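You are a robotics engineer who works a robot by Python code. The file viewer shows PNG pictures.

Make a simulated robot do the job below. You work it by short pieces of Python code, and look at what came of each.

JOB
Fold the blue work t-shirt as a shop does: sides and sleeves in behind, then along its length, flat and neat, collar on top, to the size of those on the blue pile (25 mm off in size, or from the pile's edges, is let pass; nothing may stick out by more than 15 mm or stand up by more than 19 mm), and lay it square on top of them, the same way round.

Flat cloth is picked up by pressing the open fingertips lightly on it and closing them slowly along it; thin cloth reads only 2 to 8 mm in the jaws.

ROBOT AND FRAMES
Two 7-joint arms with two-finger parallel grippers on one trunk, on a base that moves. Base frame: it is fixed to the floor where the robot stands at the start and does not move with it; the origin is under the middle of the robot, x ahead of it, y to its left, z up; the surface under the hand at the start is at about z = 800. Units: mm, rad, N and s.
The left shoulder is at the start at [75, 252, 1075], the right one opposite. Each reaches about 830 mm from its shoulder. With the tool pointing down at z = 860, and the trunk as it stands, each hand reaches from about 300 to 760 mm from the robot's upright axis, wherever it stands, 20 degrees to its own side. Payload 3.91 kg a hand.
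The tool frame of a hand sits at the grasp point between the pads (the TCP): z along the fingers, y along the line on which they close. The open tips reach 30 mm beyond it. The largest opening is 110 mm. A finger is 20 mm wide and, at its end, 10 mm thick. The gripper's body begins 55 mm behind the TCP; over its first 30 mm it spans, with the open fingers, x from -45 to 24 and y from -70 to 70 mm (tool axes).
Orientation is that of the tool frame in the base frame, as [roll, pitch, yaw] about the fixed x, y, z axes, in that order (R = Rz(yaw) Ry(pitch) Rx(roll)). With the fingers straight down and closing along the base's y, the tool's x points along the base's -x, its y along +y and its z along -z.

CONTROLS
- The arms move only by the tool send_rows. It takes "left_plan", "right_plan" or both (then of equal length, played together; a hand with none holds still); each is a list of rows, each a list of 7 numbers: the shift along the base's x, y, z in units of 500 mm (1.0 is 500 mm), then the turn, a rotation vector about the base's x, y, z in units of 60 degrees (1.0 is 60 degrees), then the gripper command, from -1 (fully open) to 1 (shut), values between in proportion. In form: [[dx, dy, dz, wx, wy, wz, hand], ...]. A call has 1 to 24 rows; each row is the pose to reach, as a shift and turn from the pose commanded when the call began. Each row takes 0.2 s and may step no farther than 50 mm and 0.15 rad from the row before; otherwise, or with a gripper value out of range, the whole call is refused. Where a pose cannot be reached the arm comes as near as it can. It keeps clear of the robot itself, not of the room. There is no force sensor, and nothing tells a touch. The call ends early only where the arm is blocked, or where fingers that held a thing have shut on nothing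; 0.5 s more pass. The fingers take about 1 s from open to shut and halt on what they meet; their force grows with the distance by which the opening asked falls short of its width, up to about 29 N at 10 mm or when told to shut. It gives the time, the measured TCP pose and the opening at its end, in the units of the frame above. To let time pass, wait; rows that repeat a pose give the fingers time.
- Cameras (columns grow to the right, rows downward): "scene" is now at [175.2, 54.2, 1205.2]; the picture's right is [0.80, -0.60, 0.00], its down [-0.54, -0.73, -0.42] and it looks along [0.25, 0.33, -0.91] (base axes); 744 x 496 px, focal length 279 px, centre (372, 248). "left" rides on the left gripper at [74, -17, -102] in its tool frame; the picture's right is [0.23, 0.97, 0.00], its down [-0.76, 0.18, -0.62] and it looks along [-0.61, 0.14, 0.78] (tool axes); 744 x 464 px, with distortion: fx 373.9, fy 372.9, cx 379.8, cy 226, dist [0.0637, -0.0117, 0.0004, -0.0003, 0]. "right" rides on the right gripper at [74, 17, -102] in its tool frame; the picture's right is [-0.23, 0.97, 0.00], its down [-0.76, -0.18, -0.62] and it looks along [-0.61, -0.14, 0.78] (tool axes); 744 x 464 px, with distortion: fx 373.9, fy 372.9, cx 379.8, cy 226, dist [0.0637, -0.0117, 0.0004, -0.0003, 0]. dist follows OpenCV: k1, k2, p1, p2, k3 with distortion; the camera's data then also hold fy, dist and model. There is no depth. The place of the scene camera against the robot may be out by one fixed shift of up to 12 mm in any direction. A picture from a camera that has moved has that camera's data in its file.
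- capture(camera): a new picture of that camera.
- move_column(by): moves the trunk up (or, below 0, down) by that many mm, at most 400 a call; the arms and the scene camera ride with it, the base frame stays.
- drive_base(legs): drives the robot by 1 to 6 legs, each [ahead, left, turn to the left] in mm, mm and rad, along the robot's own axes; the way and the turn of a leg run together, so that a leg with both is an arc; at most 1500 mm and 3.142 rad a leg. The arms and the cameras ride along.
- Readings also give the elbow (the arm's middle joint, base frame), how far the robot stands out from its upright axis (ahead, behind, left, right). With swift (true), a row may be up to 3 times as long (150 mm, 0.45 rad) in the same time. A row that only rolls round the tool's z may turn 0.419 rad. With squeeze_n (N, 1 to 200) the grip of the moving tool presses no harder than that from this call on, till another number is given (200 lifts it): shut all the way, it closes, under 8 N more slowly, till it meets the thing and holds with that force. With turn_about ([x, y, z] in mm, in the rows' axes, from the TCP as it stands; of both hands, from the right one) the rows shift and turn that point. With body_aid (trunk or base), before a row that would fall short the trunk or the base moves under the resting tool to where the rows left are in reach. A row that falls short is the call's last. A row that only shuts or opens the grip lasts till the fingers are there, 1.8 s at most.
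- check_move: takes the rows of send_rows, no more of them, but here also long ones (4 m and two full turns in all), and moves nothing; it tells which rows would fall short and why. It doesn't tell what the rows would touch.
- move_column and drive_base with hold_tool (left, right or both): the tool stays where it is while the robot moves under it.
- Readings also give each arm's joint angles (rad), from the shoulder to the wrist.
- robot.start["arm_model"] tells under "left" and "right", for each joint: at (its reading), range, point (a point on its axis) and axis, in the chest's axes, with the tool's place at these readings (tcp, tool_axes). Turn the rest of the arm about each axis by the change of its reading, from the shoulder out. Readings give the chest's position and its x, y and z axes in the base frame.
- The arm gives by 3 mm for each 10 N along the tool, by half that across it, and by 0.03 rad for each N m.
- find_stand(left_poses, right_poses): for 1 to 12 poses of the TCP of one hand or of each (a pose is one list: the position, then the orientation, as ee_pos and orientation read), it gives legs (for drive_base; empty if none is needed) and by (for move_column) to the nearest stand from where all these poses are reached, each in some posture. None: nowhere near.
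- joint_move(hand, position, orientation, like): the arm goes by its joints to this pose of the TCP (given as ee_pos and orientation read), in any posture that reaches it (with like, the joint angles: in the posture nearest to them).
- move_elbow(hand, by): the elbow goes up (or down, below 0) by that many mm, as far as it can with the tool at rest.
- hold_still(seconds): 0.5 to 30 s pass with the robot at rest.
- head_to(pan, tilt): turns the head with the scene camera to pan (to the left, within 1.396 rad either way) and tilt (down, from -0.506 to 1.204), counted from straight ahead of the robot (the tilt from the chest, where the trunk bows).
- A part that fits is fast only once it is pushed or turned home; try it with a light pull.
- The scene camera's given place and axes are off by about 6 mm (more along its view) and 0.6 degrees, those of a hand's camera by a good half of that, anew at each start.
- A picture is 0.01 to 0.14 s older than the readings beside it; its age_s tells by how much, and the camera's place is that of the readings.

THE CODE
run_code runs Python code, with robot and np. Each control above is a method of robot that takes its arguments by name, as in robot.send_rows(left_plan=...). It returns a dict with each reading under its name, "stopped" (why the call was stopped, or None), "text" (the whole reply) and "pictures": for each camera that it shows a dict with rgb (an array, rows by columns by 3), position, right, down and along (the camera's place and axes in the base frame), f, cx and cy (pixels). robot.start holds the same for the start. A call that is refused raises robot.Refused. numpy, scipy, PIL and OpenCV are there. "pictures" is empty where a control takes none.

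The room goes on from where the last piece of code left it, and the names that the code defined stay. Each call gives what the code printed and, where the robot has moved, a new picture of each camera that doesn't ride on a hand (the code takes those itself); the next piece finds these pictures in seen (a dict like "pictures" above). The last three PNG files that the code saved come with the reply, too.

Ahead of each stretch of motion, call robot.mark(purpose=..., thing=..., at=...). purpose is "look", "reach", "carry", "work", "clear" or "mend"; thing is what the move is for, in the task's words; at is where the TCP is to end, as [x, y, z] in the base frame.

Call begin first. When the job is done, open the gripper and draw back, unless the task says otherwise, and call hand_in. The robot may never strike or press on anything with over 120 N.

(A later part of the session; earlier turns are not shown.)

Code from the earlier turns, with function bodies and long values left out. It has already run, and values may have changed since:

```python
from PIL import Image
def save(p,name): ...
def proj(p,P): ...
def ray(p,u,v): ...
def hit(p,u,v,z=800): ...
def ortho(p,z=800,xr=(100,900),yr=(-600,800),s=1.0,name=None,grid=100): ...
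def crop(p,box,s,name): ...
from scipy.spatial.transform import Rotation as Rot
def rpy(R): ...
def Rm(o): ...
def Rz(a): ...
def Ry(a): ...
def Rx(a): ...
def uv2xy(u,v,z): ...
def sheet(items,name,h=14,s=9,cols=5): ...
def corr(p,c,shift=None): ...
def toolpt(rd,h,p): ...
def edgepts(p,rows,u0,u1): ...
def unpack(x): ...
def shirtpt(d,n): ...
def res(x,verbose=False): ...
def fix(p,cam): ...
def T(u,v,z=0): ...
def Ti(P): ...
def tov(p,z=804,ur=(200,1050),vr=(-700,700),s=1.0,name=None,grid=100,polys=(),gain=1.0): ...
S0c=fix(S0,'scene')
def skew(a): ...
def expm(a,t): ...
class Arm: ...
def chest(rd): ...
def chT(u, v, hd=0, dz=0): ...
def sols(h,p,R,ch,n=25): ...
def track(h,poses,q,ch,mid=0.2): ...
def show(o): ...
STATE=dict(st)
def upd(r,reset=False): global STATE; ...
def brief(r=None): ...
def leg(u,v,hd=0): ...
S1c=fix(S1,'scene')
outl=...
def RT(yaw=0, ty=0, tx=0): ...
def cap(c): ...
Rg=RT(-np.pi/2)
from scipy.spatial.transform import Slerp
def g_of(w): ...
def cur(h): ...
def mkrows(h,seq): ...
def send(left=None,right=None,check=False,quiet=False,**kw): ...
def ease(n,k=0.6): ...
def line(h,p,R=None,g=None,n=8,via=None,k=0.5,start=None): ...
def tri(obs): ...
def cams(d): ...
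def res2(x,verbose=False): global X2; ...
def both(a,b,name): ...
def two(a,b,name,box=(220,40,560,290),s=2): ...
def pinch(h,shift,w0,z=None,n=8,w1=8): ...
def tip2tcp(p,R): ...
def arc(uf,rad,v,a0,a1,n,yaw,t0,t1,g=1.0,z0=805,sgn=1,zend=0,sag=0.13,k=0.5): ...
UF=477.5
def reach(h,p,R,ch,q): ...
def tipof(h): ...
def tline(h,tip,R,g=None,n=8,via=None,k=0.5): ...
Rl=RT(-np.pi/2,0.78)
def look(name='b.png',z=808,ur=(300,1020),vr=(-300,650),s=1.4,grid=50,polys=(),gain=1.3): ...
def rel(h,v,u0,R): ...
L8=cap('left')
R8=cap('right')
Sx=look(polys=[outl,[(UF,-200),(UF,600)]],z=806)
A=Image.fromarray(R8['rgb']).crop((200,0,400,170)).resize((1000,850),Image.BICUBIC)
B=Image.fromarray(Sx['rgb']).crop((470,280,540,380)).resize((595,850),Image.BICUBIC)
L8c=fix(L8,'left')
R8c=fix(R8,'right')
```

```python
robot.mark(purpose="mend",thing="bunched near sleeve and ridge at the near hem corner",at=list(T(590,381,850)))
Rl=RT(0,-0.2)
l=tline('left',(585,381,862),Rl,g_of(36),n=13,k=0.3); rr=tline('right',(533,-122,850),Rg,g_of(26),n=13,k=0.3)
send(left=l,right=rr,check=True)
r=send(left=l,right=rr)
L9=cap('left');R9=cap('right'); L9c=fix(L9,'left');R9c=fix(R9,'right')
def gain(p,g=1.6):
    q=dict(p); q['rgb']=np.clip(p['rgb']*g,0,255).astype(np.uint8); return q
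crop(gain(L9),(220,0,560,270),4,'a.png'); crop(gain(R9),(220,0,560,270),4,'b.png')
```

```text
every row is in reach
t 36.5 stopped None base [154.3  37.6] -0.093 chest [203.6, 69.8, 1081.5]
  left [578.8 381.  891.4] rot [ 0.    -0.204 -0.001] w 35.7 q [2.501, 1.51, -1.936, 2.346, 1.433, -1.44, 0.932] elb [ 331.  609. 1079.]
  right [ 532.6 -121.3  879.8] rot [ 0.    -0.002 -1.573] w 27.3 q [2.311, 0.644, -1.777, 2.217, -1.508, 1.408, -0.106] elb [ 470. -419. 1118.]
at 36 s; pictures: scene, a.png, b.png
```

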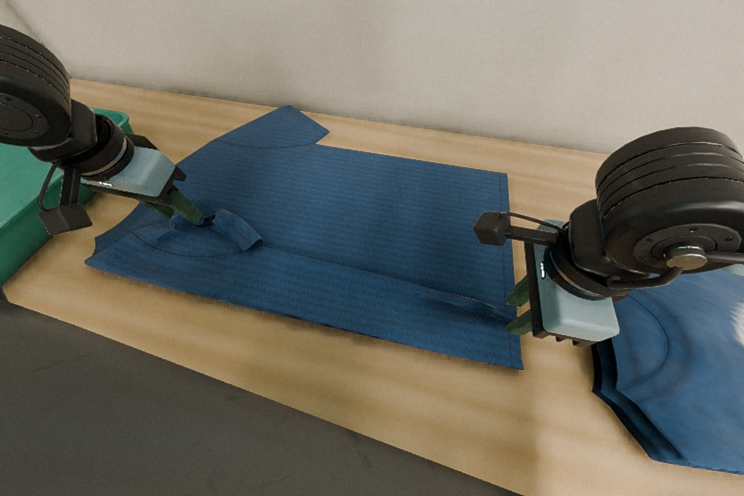

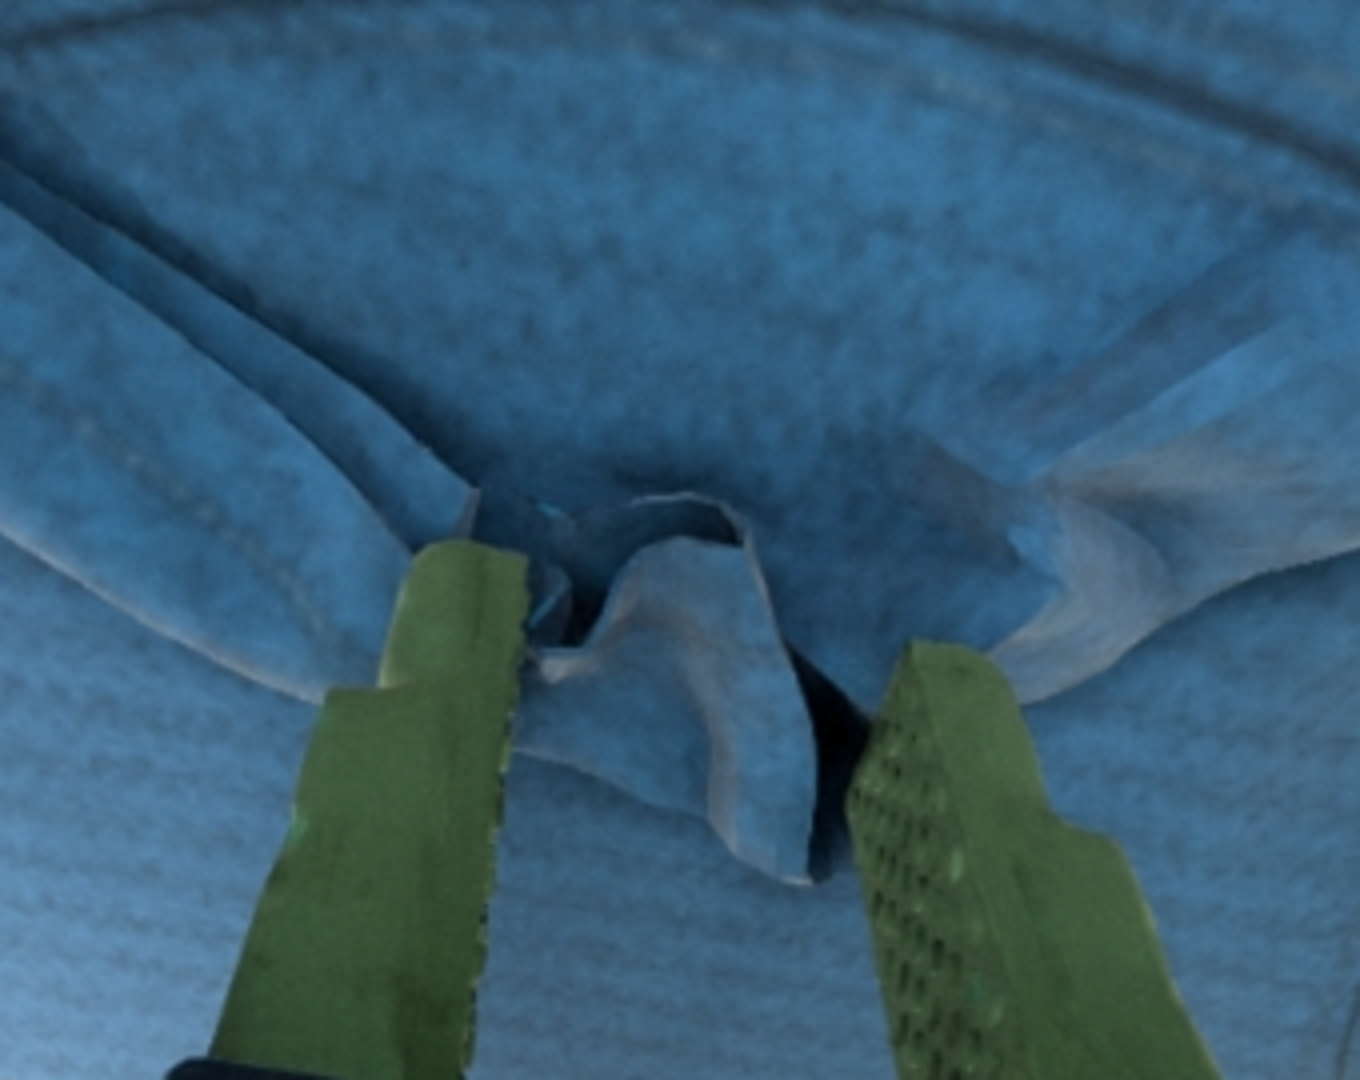

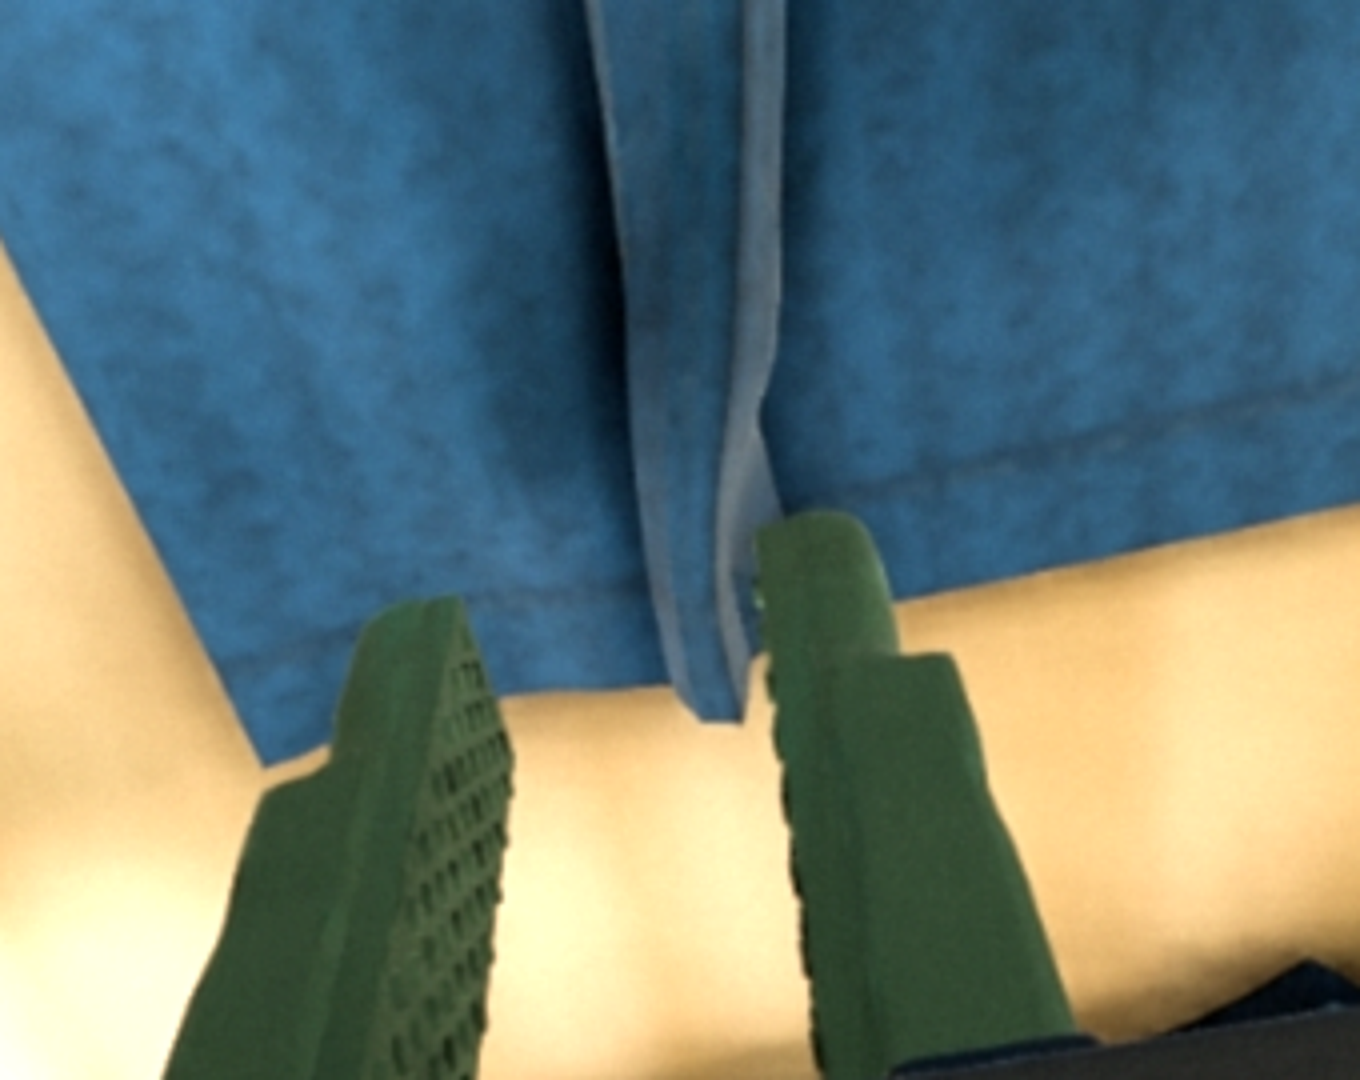

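```python
print(tri([(L8c,228.6,41.6),(L9c,406,136.5)]), tri([(R8c,314.6,137.6),(R9c,405,179.5)]), tri([(R8c,309,135),(R9c,395,179.5)]))
r=send(left=tline('left',(594,380,821),Rl,g_of(30),n=5),right=line('right',(532,-124,834.5),n=5),quiet=True)
brief()
La=cap('left');Ra=cap('right'); two(gain(La),gain(Ra),'a.png')
p,R,g=cur('right')
rr=[(p+[2.2*i,0,0],R,g_of(26+4.4*i)) for i in range(1,7)]
l=pinch('left',(0,0),30,n=5)
r=send(left=l,right=rr)
La=cap('left');Ra=cap('right'); two(gain(La),gain(Ra),'b.png')
```

```text
(array([587.8, 384.6, 833.6]), [array([-0.8, -3.4]), array([-3.6,  0.4])]) (array([ 541.3, -139.8,  833.1]), [array([0. , 0.1]), array([ 0. , -0.1])]) (array([ 536.8, -139. ,  831.9]), [array([-0. ,  0.7]), array([-0. , -0.9])])
t 38.1 stopped None base [154.4  37.7] -0.093 chest [203.6, 69.8, 1081.5]
  left [588.  380.5 850.3] rot [ 0.001 -0.201 -0.001] w 29.7 q [2.398, 1.473, -1.983, 2.307, 1.332, -1.332, 0.951] elb [ 343.  605. 1076.]
  right [ 531.6 -123.4  835.6] rot [-0.001 -0.004 -1.575] w 26.2 q [2.224, 0.639, -1.833, 2.211, -1.63, 1.363, -0.091] elb [ 474. -419. 1091.]
t 39.8 stopped None base [154.4  37.7] -0.093 chest [203.5, 69.8, 1081.5]
  left [587.5 380.3 850.7] rot [-0.001 -0.201 -0.001] w 1.8 q [2.398, 1.475, -1.981, 2.309, 1.332, -1.333, 0.953] elb [ 342.  606. 1076.]
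  right [ 544.6 -123.6  835.3] rot [-0.004  0.004 -1.575] w 52.8 q [2.217, 0.634, -1.826, 2.161, -1.614, 1.363, -0.136] elb [ 475. -417. 1090.]
at 40 s; pictures: scene, a.png, b.png
```

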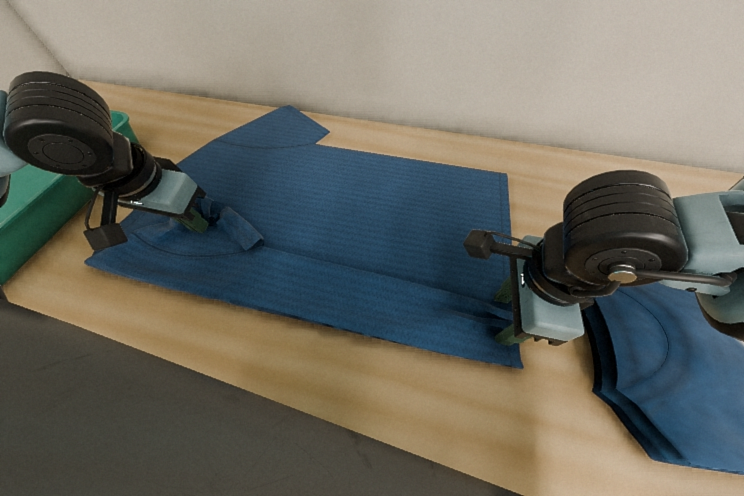

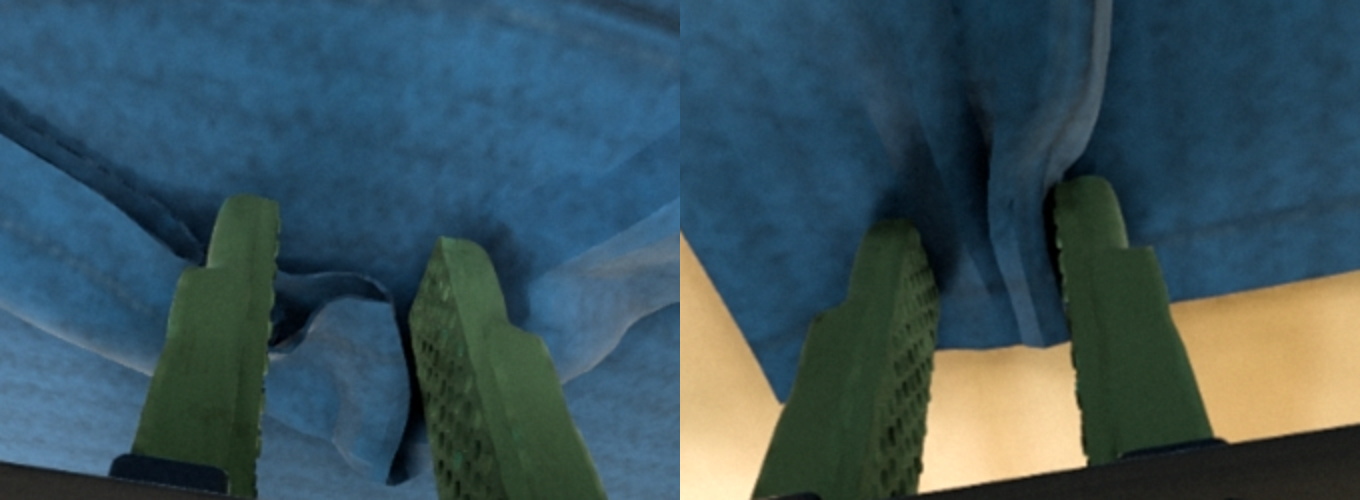

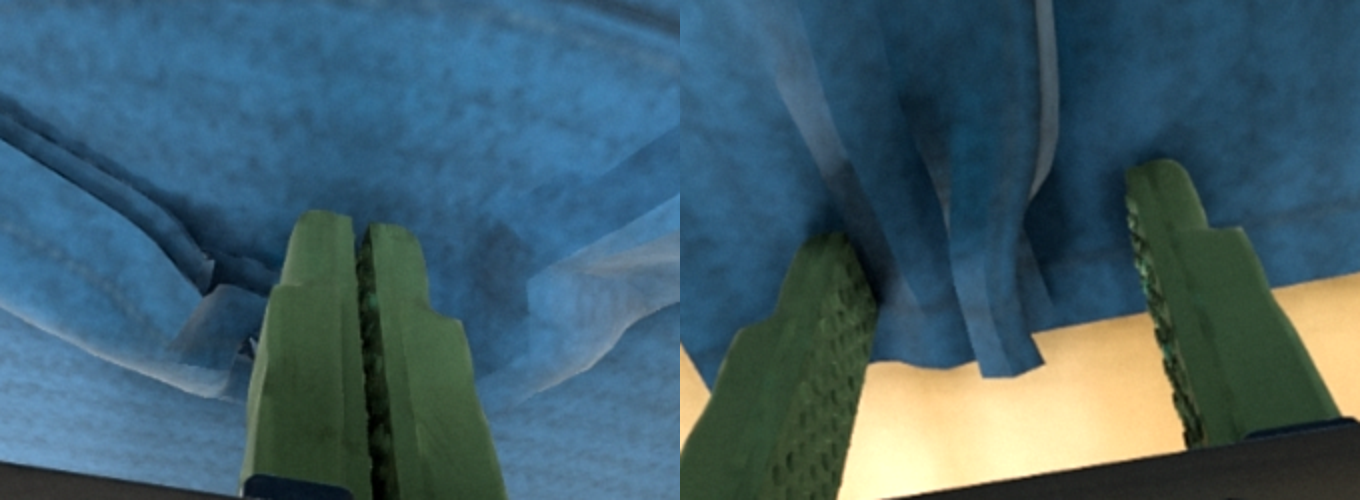

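```python
l=tline('left',(706,384,820),RT(0,0.8),n=13,via=(625,382,965),k=0.4)
p,R,g=cur('right')
rr=[(np.array([p[0],p[1],838.5]),R,g)]+[(np.array([p[0]+85*s,p[1],838.5]),R,g) for s in ease(9)]
rr+=line('right',(650,-124,890),n=3,start=rr[-1])
send(left=l,right=rr,check=True)
r=send(left=l,right=rr)
La=cap('left');Ra=cap('right'); both(gain(La),gain(Ra),'a.png')
Sx=look(polys=[outl,[(UF,-200),(UF,600)]],z=806)
```

```text
every row is in reach
t 43.0 stopped None base [154.3  37.7] -0.093 chest [202.9, 69.9, 1084.4]
  left [726.8 383.9 840.7] rot [-0.003  0.801 -0.001] w 1.8 q [2.149, 0.483, -2.264, 0.616, 2.253, -2.018, 0.106] elb [ 569.  390. 1063.]
  right [ 649.9 -124.4  890.6] rot [ 0.     0.006 -1.575] w 52.5 q [2.285, 0.527, -1.761, 1.761, -1.447, 1.436, -0.447] elb [ 491. -387. 1117.]
at 43 s; pictures: scene, a.png, b.png
```

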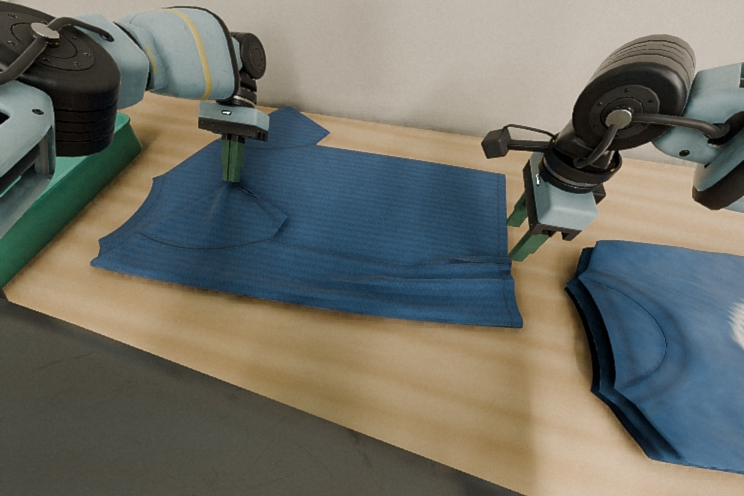

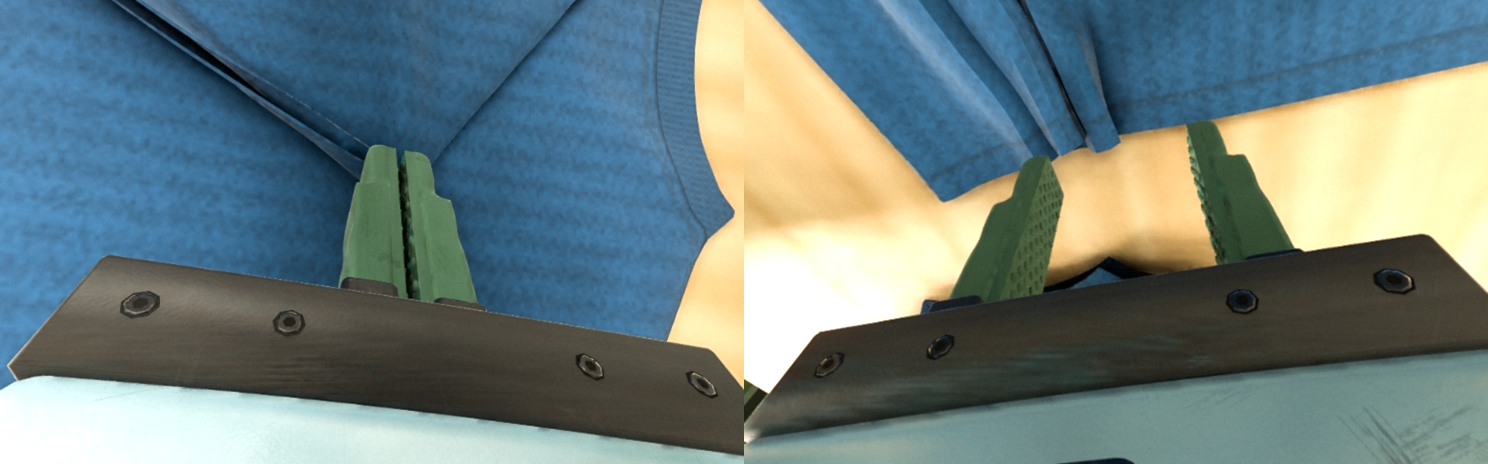

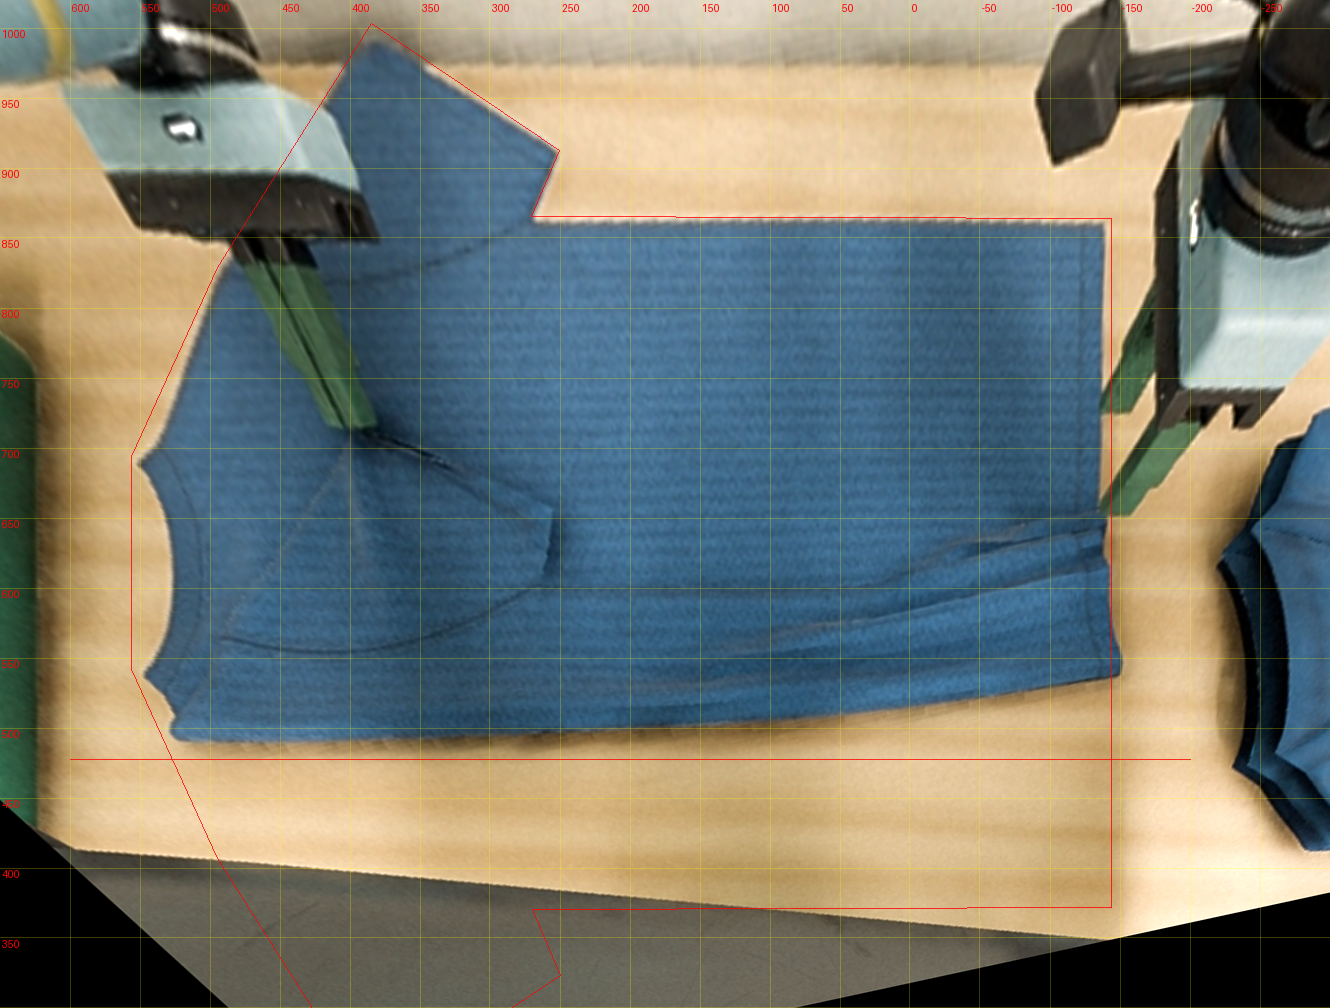

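```python
Rac=fix(Ra,'right')
crop(gain(Ra),(150,0,450,230),4,'a.png'); crop(gain(Sx),(400,230,550,345),8,'b.png')
tov(Rac,z=815,ur=(500,700),vr=(-180,-40),s=5,grid=20,name='c.png',gain=1.6)
print('tray',tri([(S0c,47,108),(S1c,169,64),(Sx,126,113)]))
```

```text
tray (array([798.5, 645.6, 861.1]), [array([-2. , -0.6]), array([ 0.1, -0.1]), array([1.6, 0.9])])
at 43 s; pictures: a.png, b.png, c.png
```

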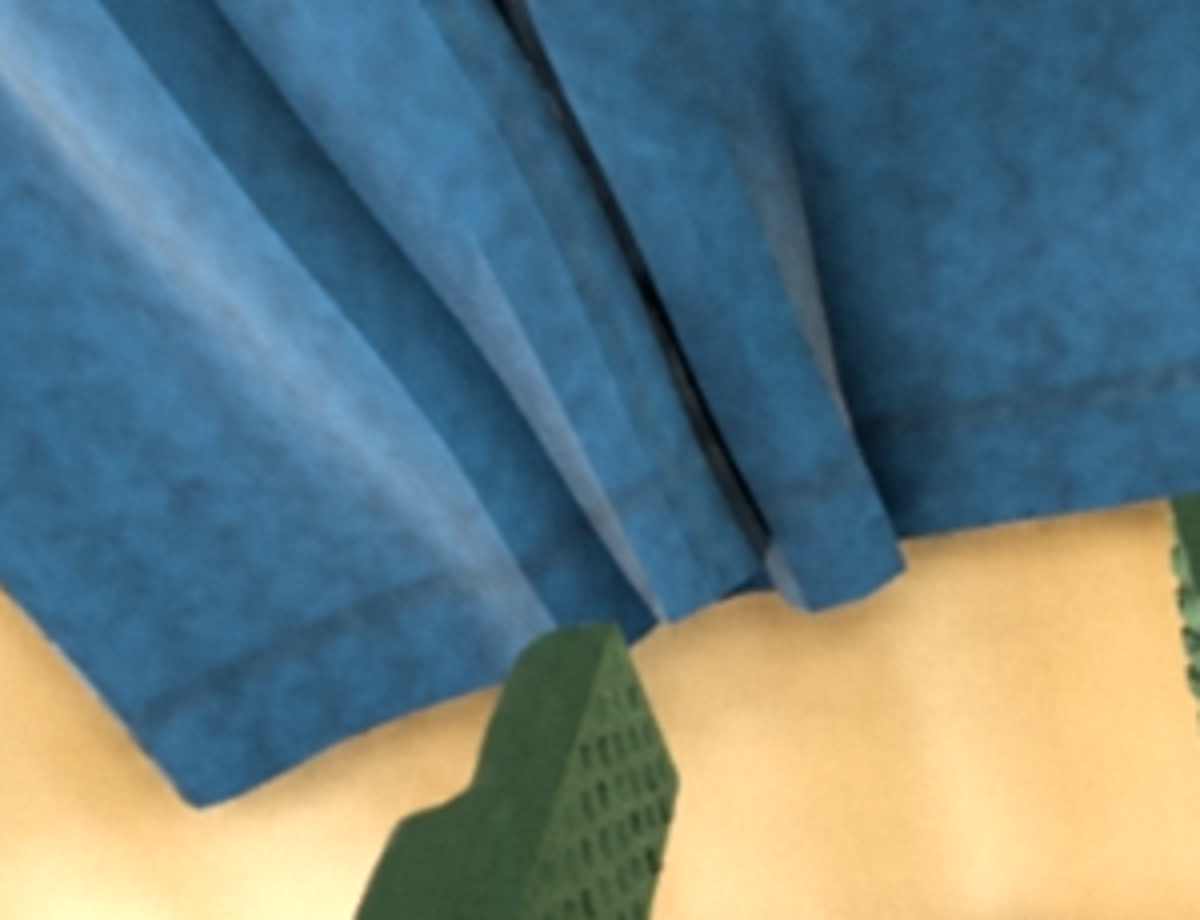

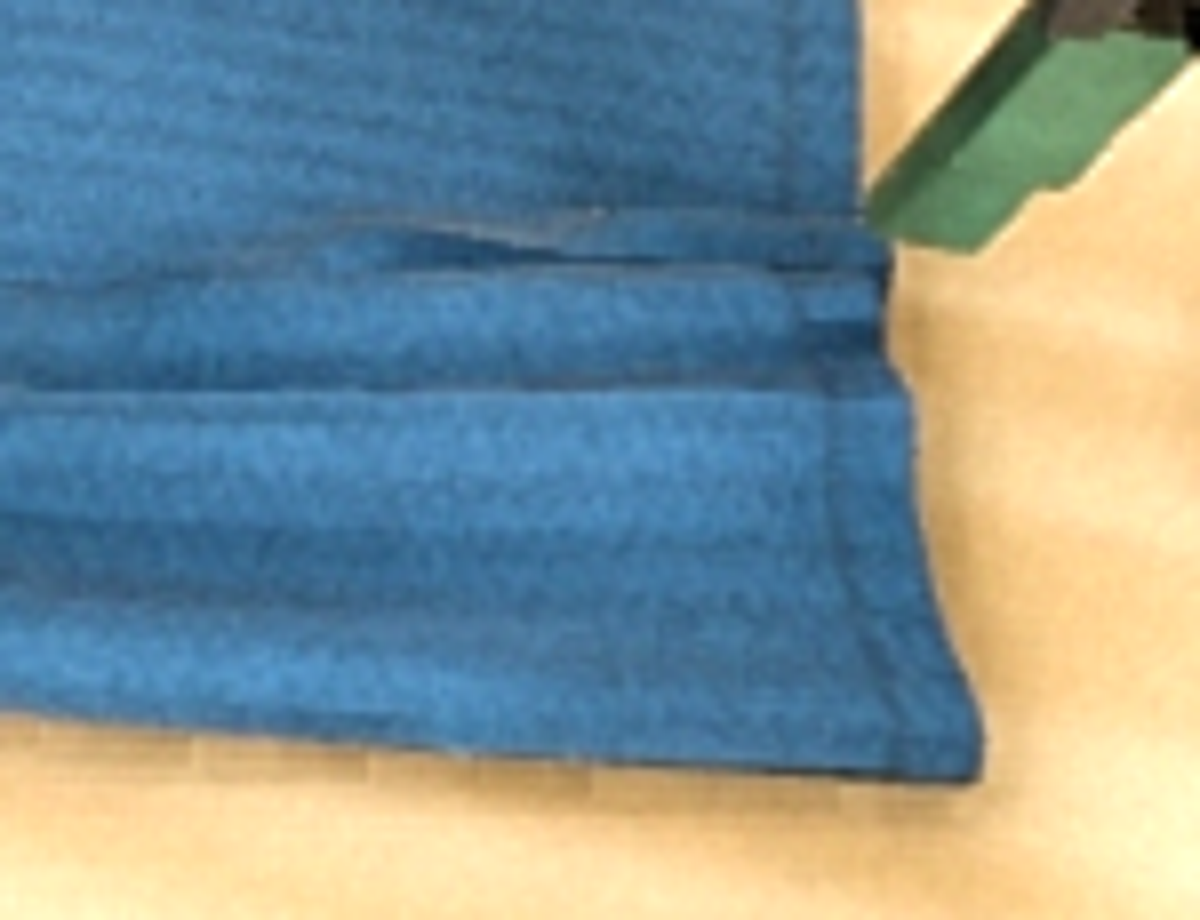

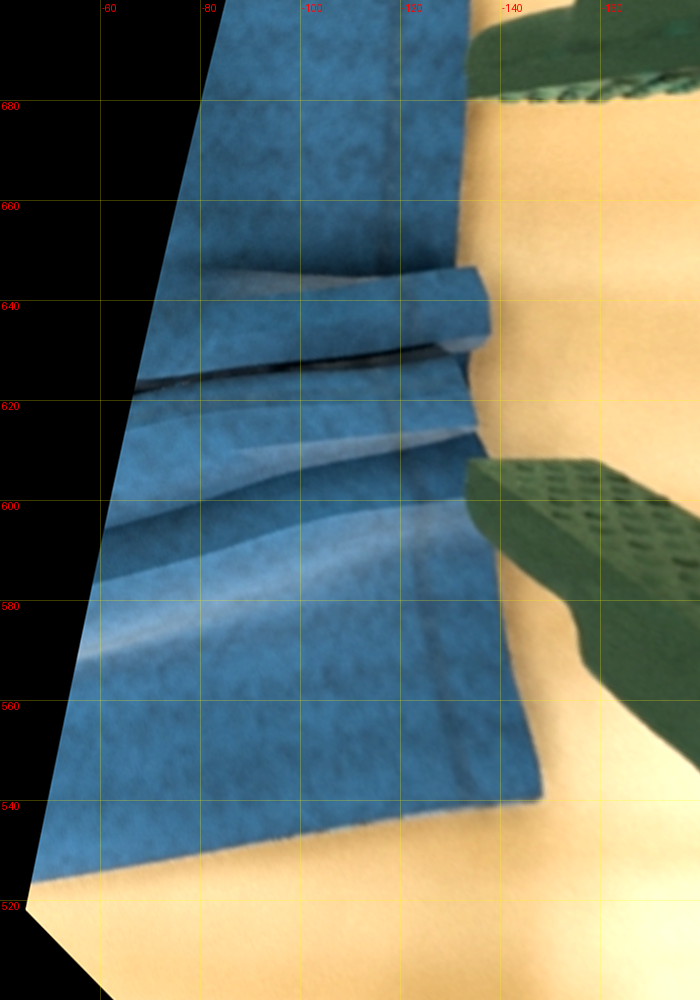

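```python
robot.mark(purpose="mend",thing="rucked hem end of the blue t-shirt",at=list(T(500,-118,835)))
rr=line('right',(562,-120,834.5),g=g_of(12),n=8,via=(565,-120,890))
r=send(right=rr)
rr=line('right',(500,-118,834.5),n=8)
r=send(right=rr)
Ra=cap('right'); save(gain(Ra),'a.png')
Sx=look(polys=[outl,[(UF,-200),(UF,600)]],z=806)
```

```text
t 45.4 stopped None base [154.4  37.7] -0.093 chest [203.7, 70.0, 1081.2]
  left [727.3 384.1 841. ] rot [-0.003  0.801  0.   ] w 1.8 q [2.161, 0.49, -2.262, 0.628, 2.25, -2.019, 0.113] elb [ 569.  392. 1062.]
  right [ 562.6 -119.7  835.8] rot [-0.    -0.003 -1.573] w 11.5 q [2.236, 0.604, -1.84, 2.098, -1.599, 1.347, -0.173] elb [ 480. -409. 1095.]
t 47.6 stopped None base [154.4  37.7] -0.093 chest [203.9, 70.0, 1081.1]
  left [727.4 384.  841. ] rot [-0.002  0.801 -0.002] w 1.8 q [2.161, 0.49, -2.262, 0.628, 2.251, -2.019, 0.113] elb [ 569.  392. 1062.]
  right [ 500.7 -117.5  835.5] rot [ 0.002 -0.007 -1.573] w 11.5 q [2.227, 0.635, -1.84, 2.314, -1.656, 1.365, 0.019] elb [ 475. -418. 1091.]
at 48 s; pictures: scene, a.png, b.png
```

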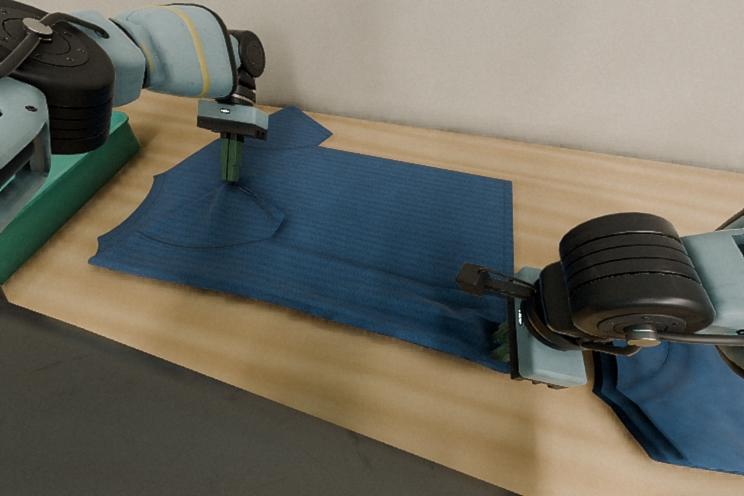

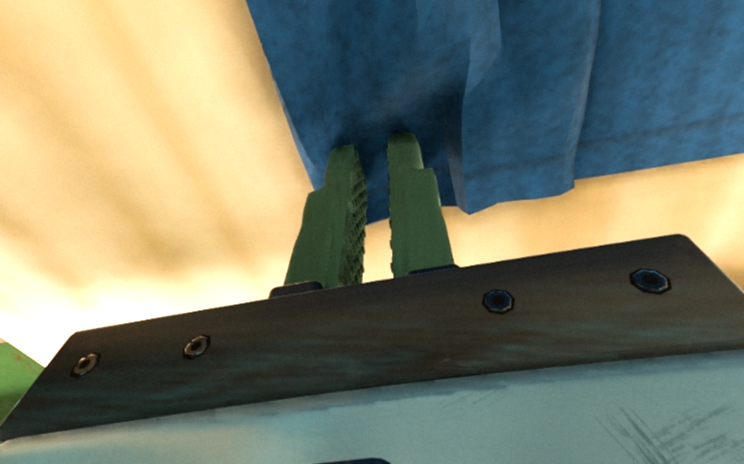

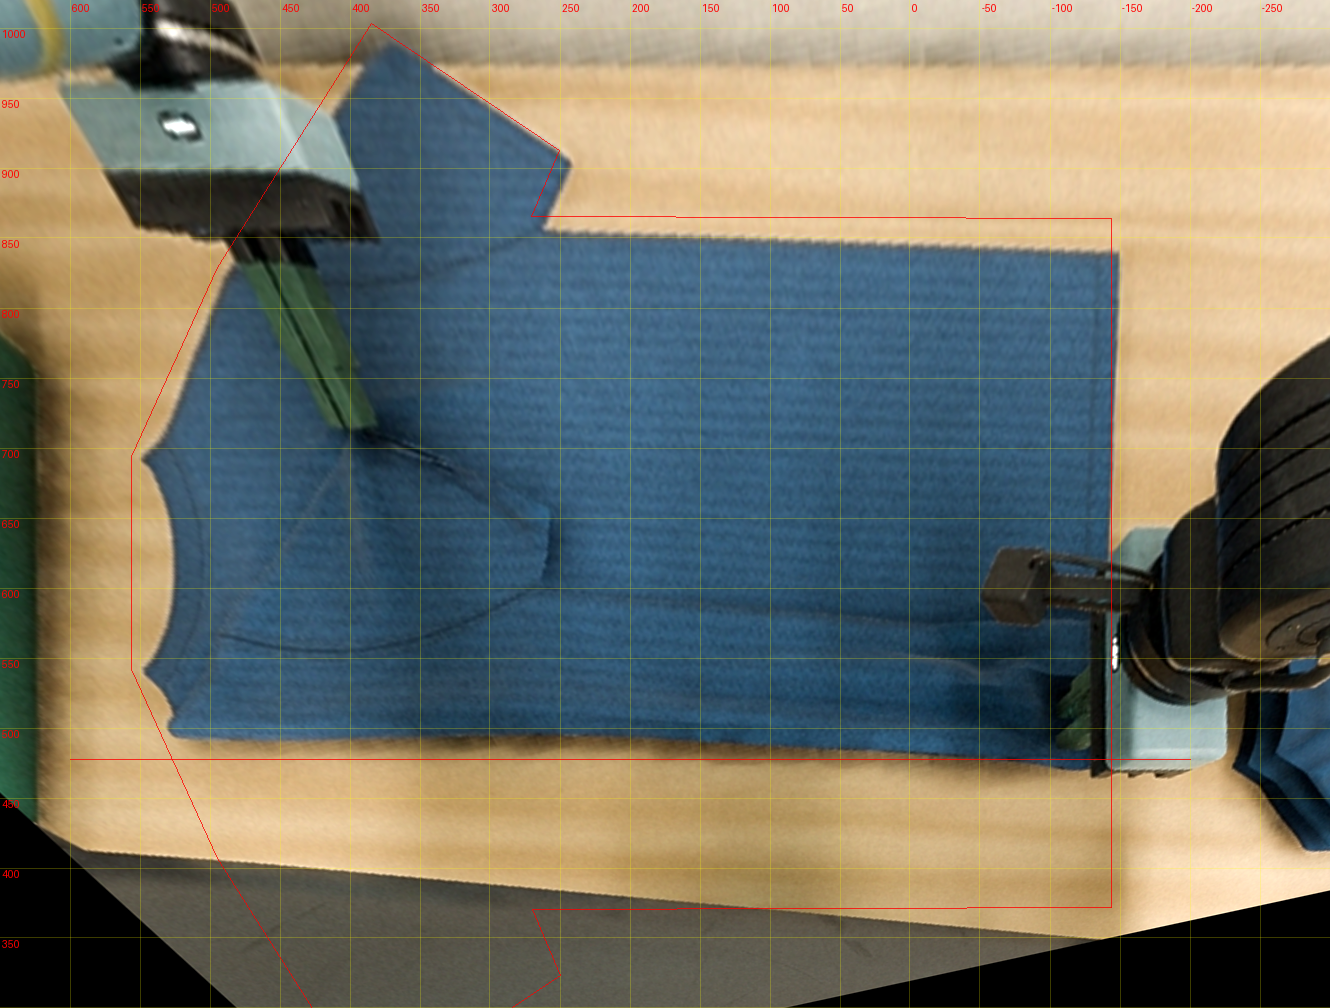

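```python
from scipy.interpolate import PchipInterpolator, CubicSpline
def spl(h,way,n,k=0.4,tip=True):
    """way: list of (tip position, R, opening command); smooth path from the current command"""
    p0,R0_,g0=cur(h)
    P=[tipof(h) if tip else p0]+[np.array(w[0],float) for w in way]; Rs=[R0_]+[w[1] for w in way]; G=[g0]+[w[2] for w in way]
    dd=[max(np.linalg.norm(P[i+1]-P[i]),300*np.linalg.norm(Rot.from_matrix(Rs[i+1]@Rs[i].T).as_rotvec()),1) for i in range(len(way))]
    t=np.r_[0,np.cumsum(dd)]; t/=t[-1]
    fp=PchipInterpolator(t,np.array(P)); sl=Slerp(t,Rot.from_matrix(np.array(Rs))); out=[]
    for s in np.clip(ease(n,k),0,1):
        R=sl(s).as_matrix(); p=fp(s); out.append((tip2tcp(p,R) if tip else p,R,float(np.interp(s,t,G))))
    return out
l=spl('left',[((610,384,925),RT(0,0.35),1),((500,384,1018),RT(0,0.0),1),((476,384,1012),RT(0,0.0),1)],12)
send(left=l,check=True)
show(track('left',[x[:2] for x in l[2::3]],STATE['left_joint angles'],chT(154.4,37.7,-.093)))
```

```text
every row is in reach
    [ 2.31  0.87 -1.98  1.29  2.04 -1.89  0.49] 0.0 0.0 elbow [ 505.  495. 1110.]
    [ 2.41  1.19 -1.73  1.83  1.93 -1.89  0.77] 0.0 0.0 elbow [ 421.  566. 1114.]
    [ 2.49  1.39 -1.47  2.16  1.99 -1.98  0.96] 0.0 0.0 elbow [ 361.  595. 1111.]
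    [ 2.57  1.54 -1.39  2.38  2.07 -1.98  1.04] 0.1 0.0 elbow [ 313.  609. 1097.]
at 48 s; pictures: scene
```

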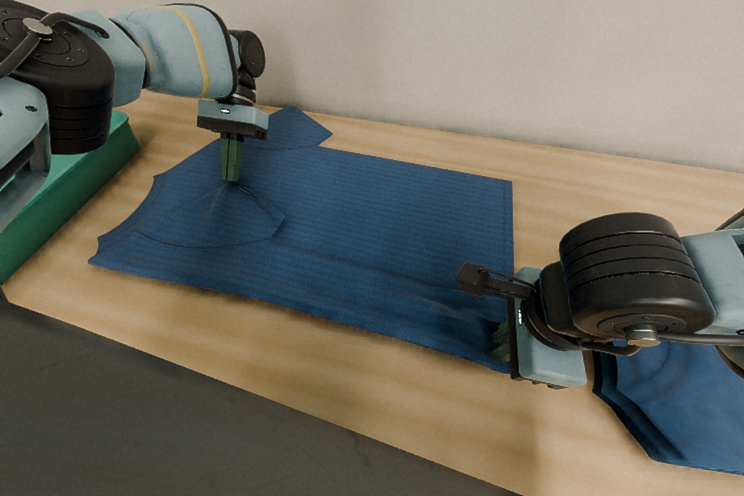

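```python
robot.mark(purpose="mend",thing="near fold of the blue t-shirt, set back out to its line",at=list(T(697,384,841)))
r=send(left=l)
Sx=look(polys=[outl,[(UF,-200),(UF,600)]],z=806)
```

```text
t 50.3 stopped None base [154.4  37.7] -0.093 chest [203.7, 70.1, 1081.5]
  left [ 475.5  384.4 1041.3] rot [ 0.    -0.001 -0.003] w 1.8 q [2.77, 1.536, -1.571, 2.386, 2.086, -1.979, 1.045] elb [ 315.  610. 1096.]
  right [ 500.4 -117.5  835.4] rot [ 0.    -0.005 -1.573] w 11.5 q [2.238, 0.632, -1.852, 2.314, -1.653, 1.354, 0.019] elb [ 475. -417. 1094.]
at 51 s; pictures: scene, b.png
```

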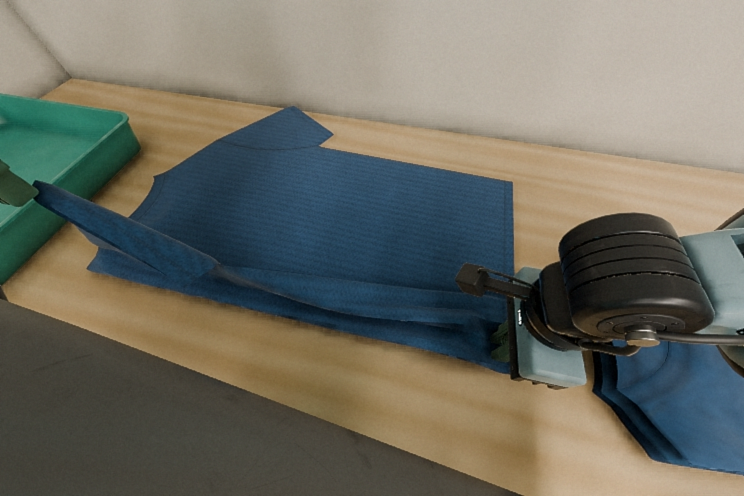

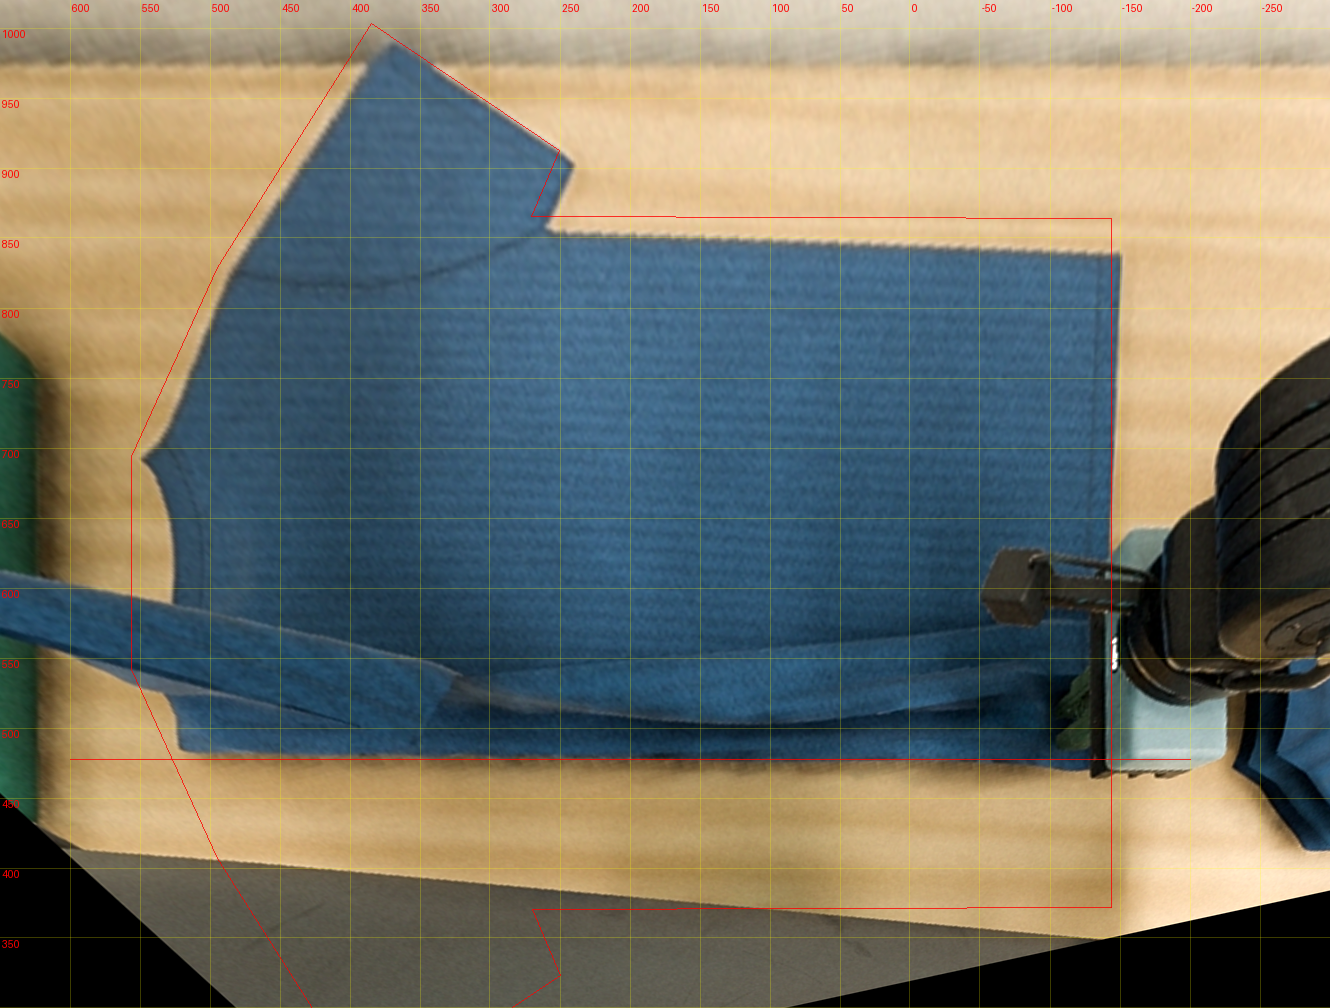

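```python
l=spl('left',[((560,386,965),RT(0,0.2),1),((640,388,885),RT(0,0.55),1),((684,390,820),RT(0,0.8),1)],12)
r=send(left=l)
Sx=look(polys=[outl,[(UF,-200),(UF,600)]],z=806)
La=cap('left');Ra=cap('right'); both(gain(La),gain(Ra),'a.png')
```

```text
t 54.0 stopped None base [154.3  37.6] -0.093 chest [203.6, 69.9, 1081.1]
  left [705.4 389.8 840.8] rot [-0.001  0.797 -0.001] w 1.8 q [2.161, 0.639, -2.072, 0.864, 2.114, -2.007, 0.257] elb [ 551.  435. 1066.]
  right [ 500.  -117.5  835.4] rot [ 0.    -0.005 -1.573] w 11.5 q [2.238, 0.632, -1.852, 2.314, -1.651, 1.356, 0.019] elb [ 475. -417. 1094.]
at 54 s; pictures: scene, b.png, a.png
```

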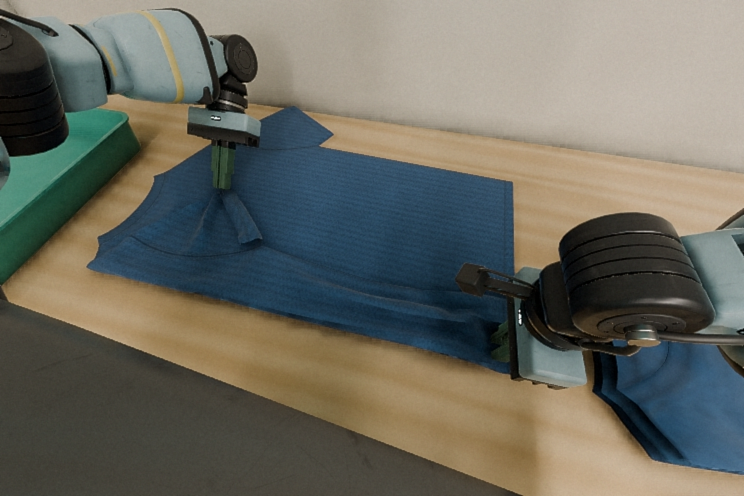

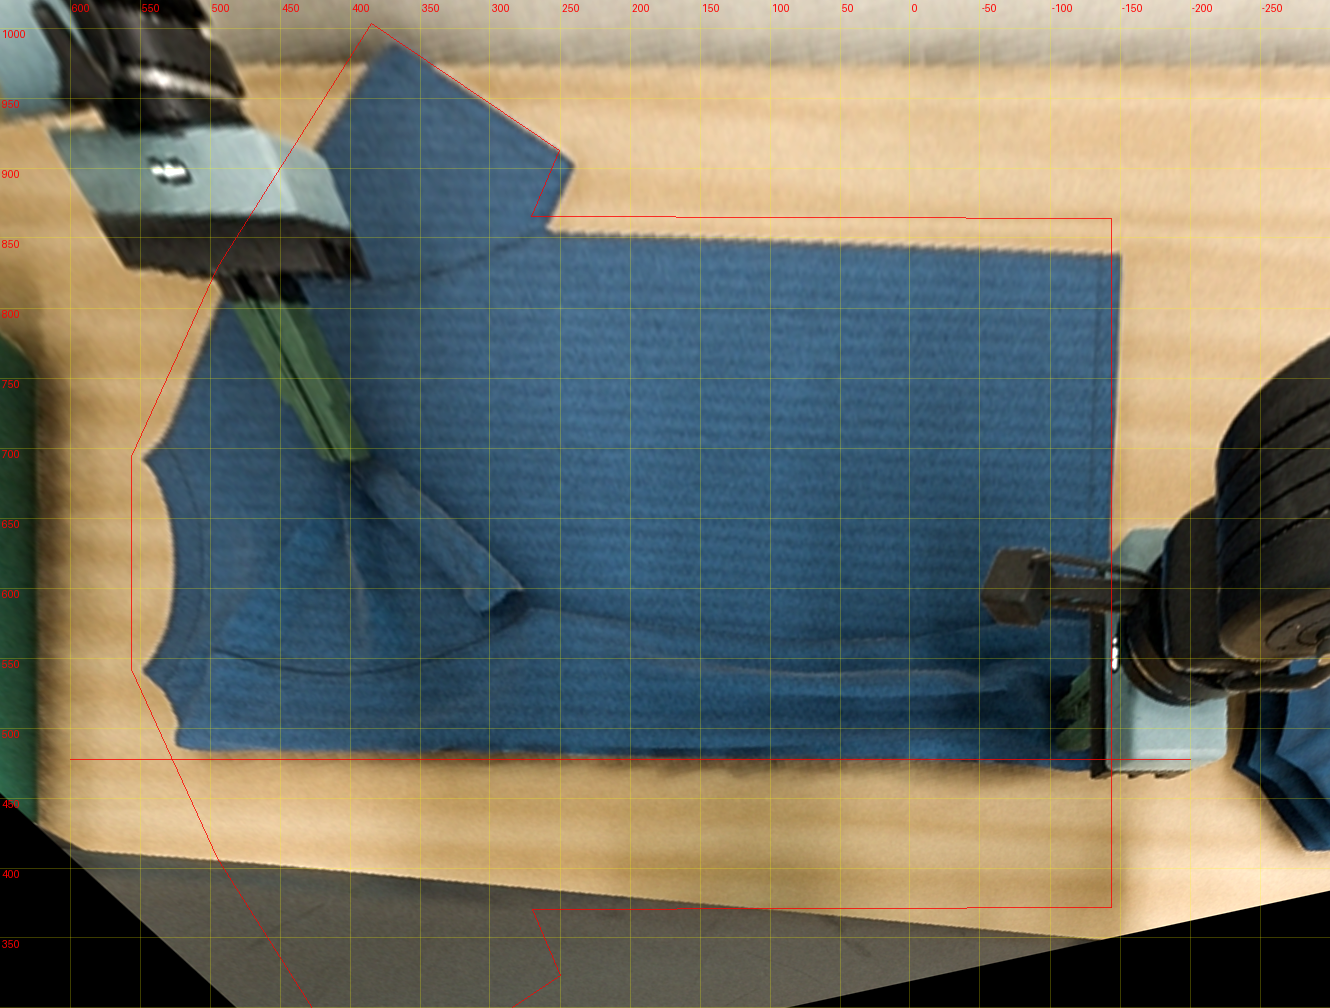

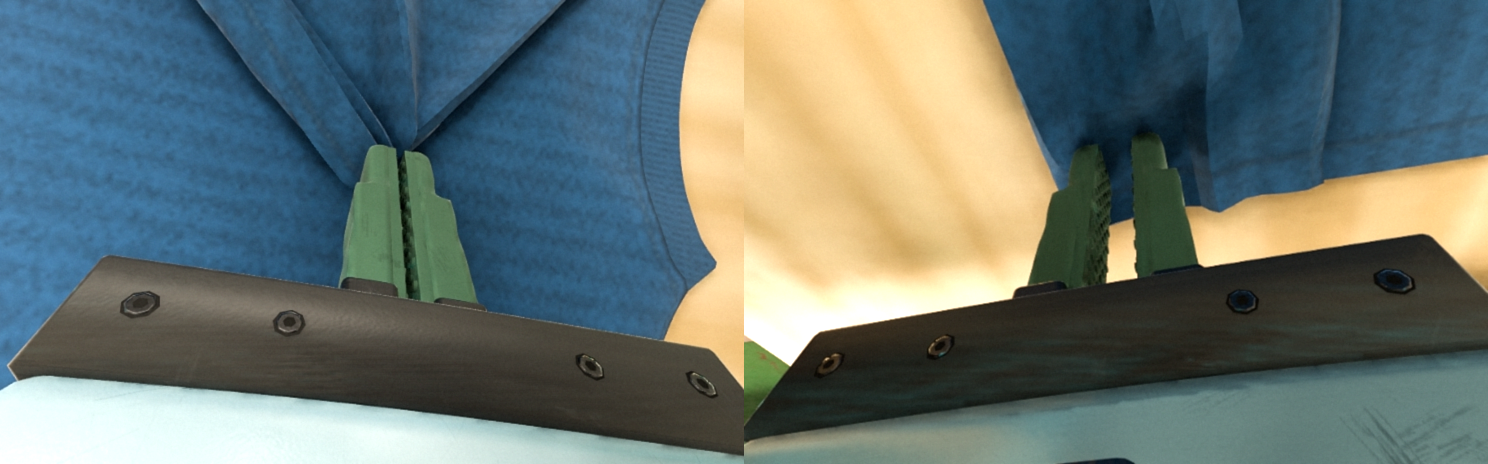

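```python
R8_=RT(0,0.8)
l=[(tip2tcp((684,390,818),R8_),R8_,g_of(14)),(tip2tcp((684,390,818),R8_),R8_,g_of(26))]
r=send(left=l,quiet=True)
Rc=RT(-0.5,0.15)
l=spl('left',[((712,388,845),RT(0,0.7),g_of(28)),((660,345,885),RT(-0.25,0.4),g_of(28)),((595,305,866),Rc,g_of(28))],11)
r=send(left=l)
Sx=look(polys=[outl,[(UF,-200),(UF,600)]],z=812,ur=(450,750),vr=(150,570),s=3,grid=20)
La=cap('left'); Lac=fix(La,'left'); crop(gain(La),(200,0,600,290),3,'a.png'); tov(Lac,z=822,ur=(520,720),vr=(220,420),s=4,grid=20,name='c.png',gain=1.6)
```

```text
t 57.5 stopped None base [154.4  37.7] -0.093 chest [204.0, 70.0, 1080.9]
  left [599.3 304.7 895.7] rot [-0.04   0.15  -0.499] w 28.7 q [2.505, 1.096, -1.984, 2.079, 1.819, -1.504, 0.517] elb [ 446.  550. 1124.]
  right [ 500.3 -117.5  835.3] rot [-0.001 -0.004 -1.573] w 11.5 q [2.238, 0.632, -1.852, 2.314, -1.651, 1.354, 0.019] elb [ 475. -417. 1094.]
at 57 s; pictures: scene, b.png, a.png, c.png
```

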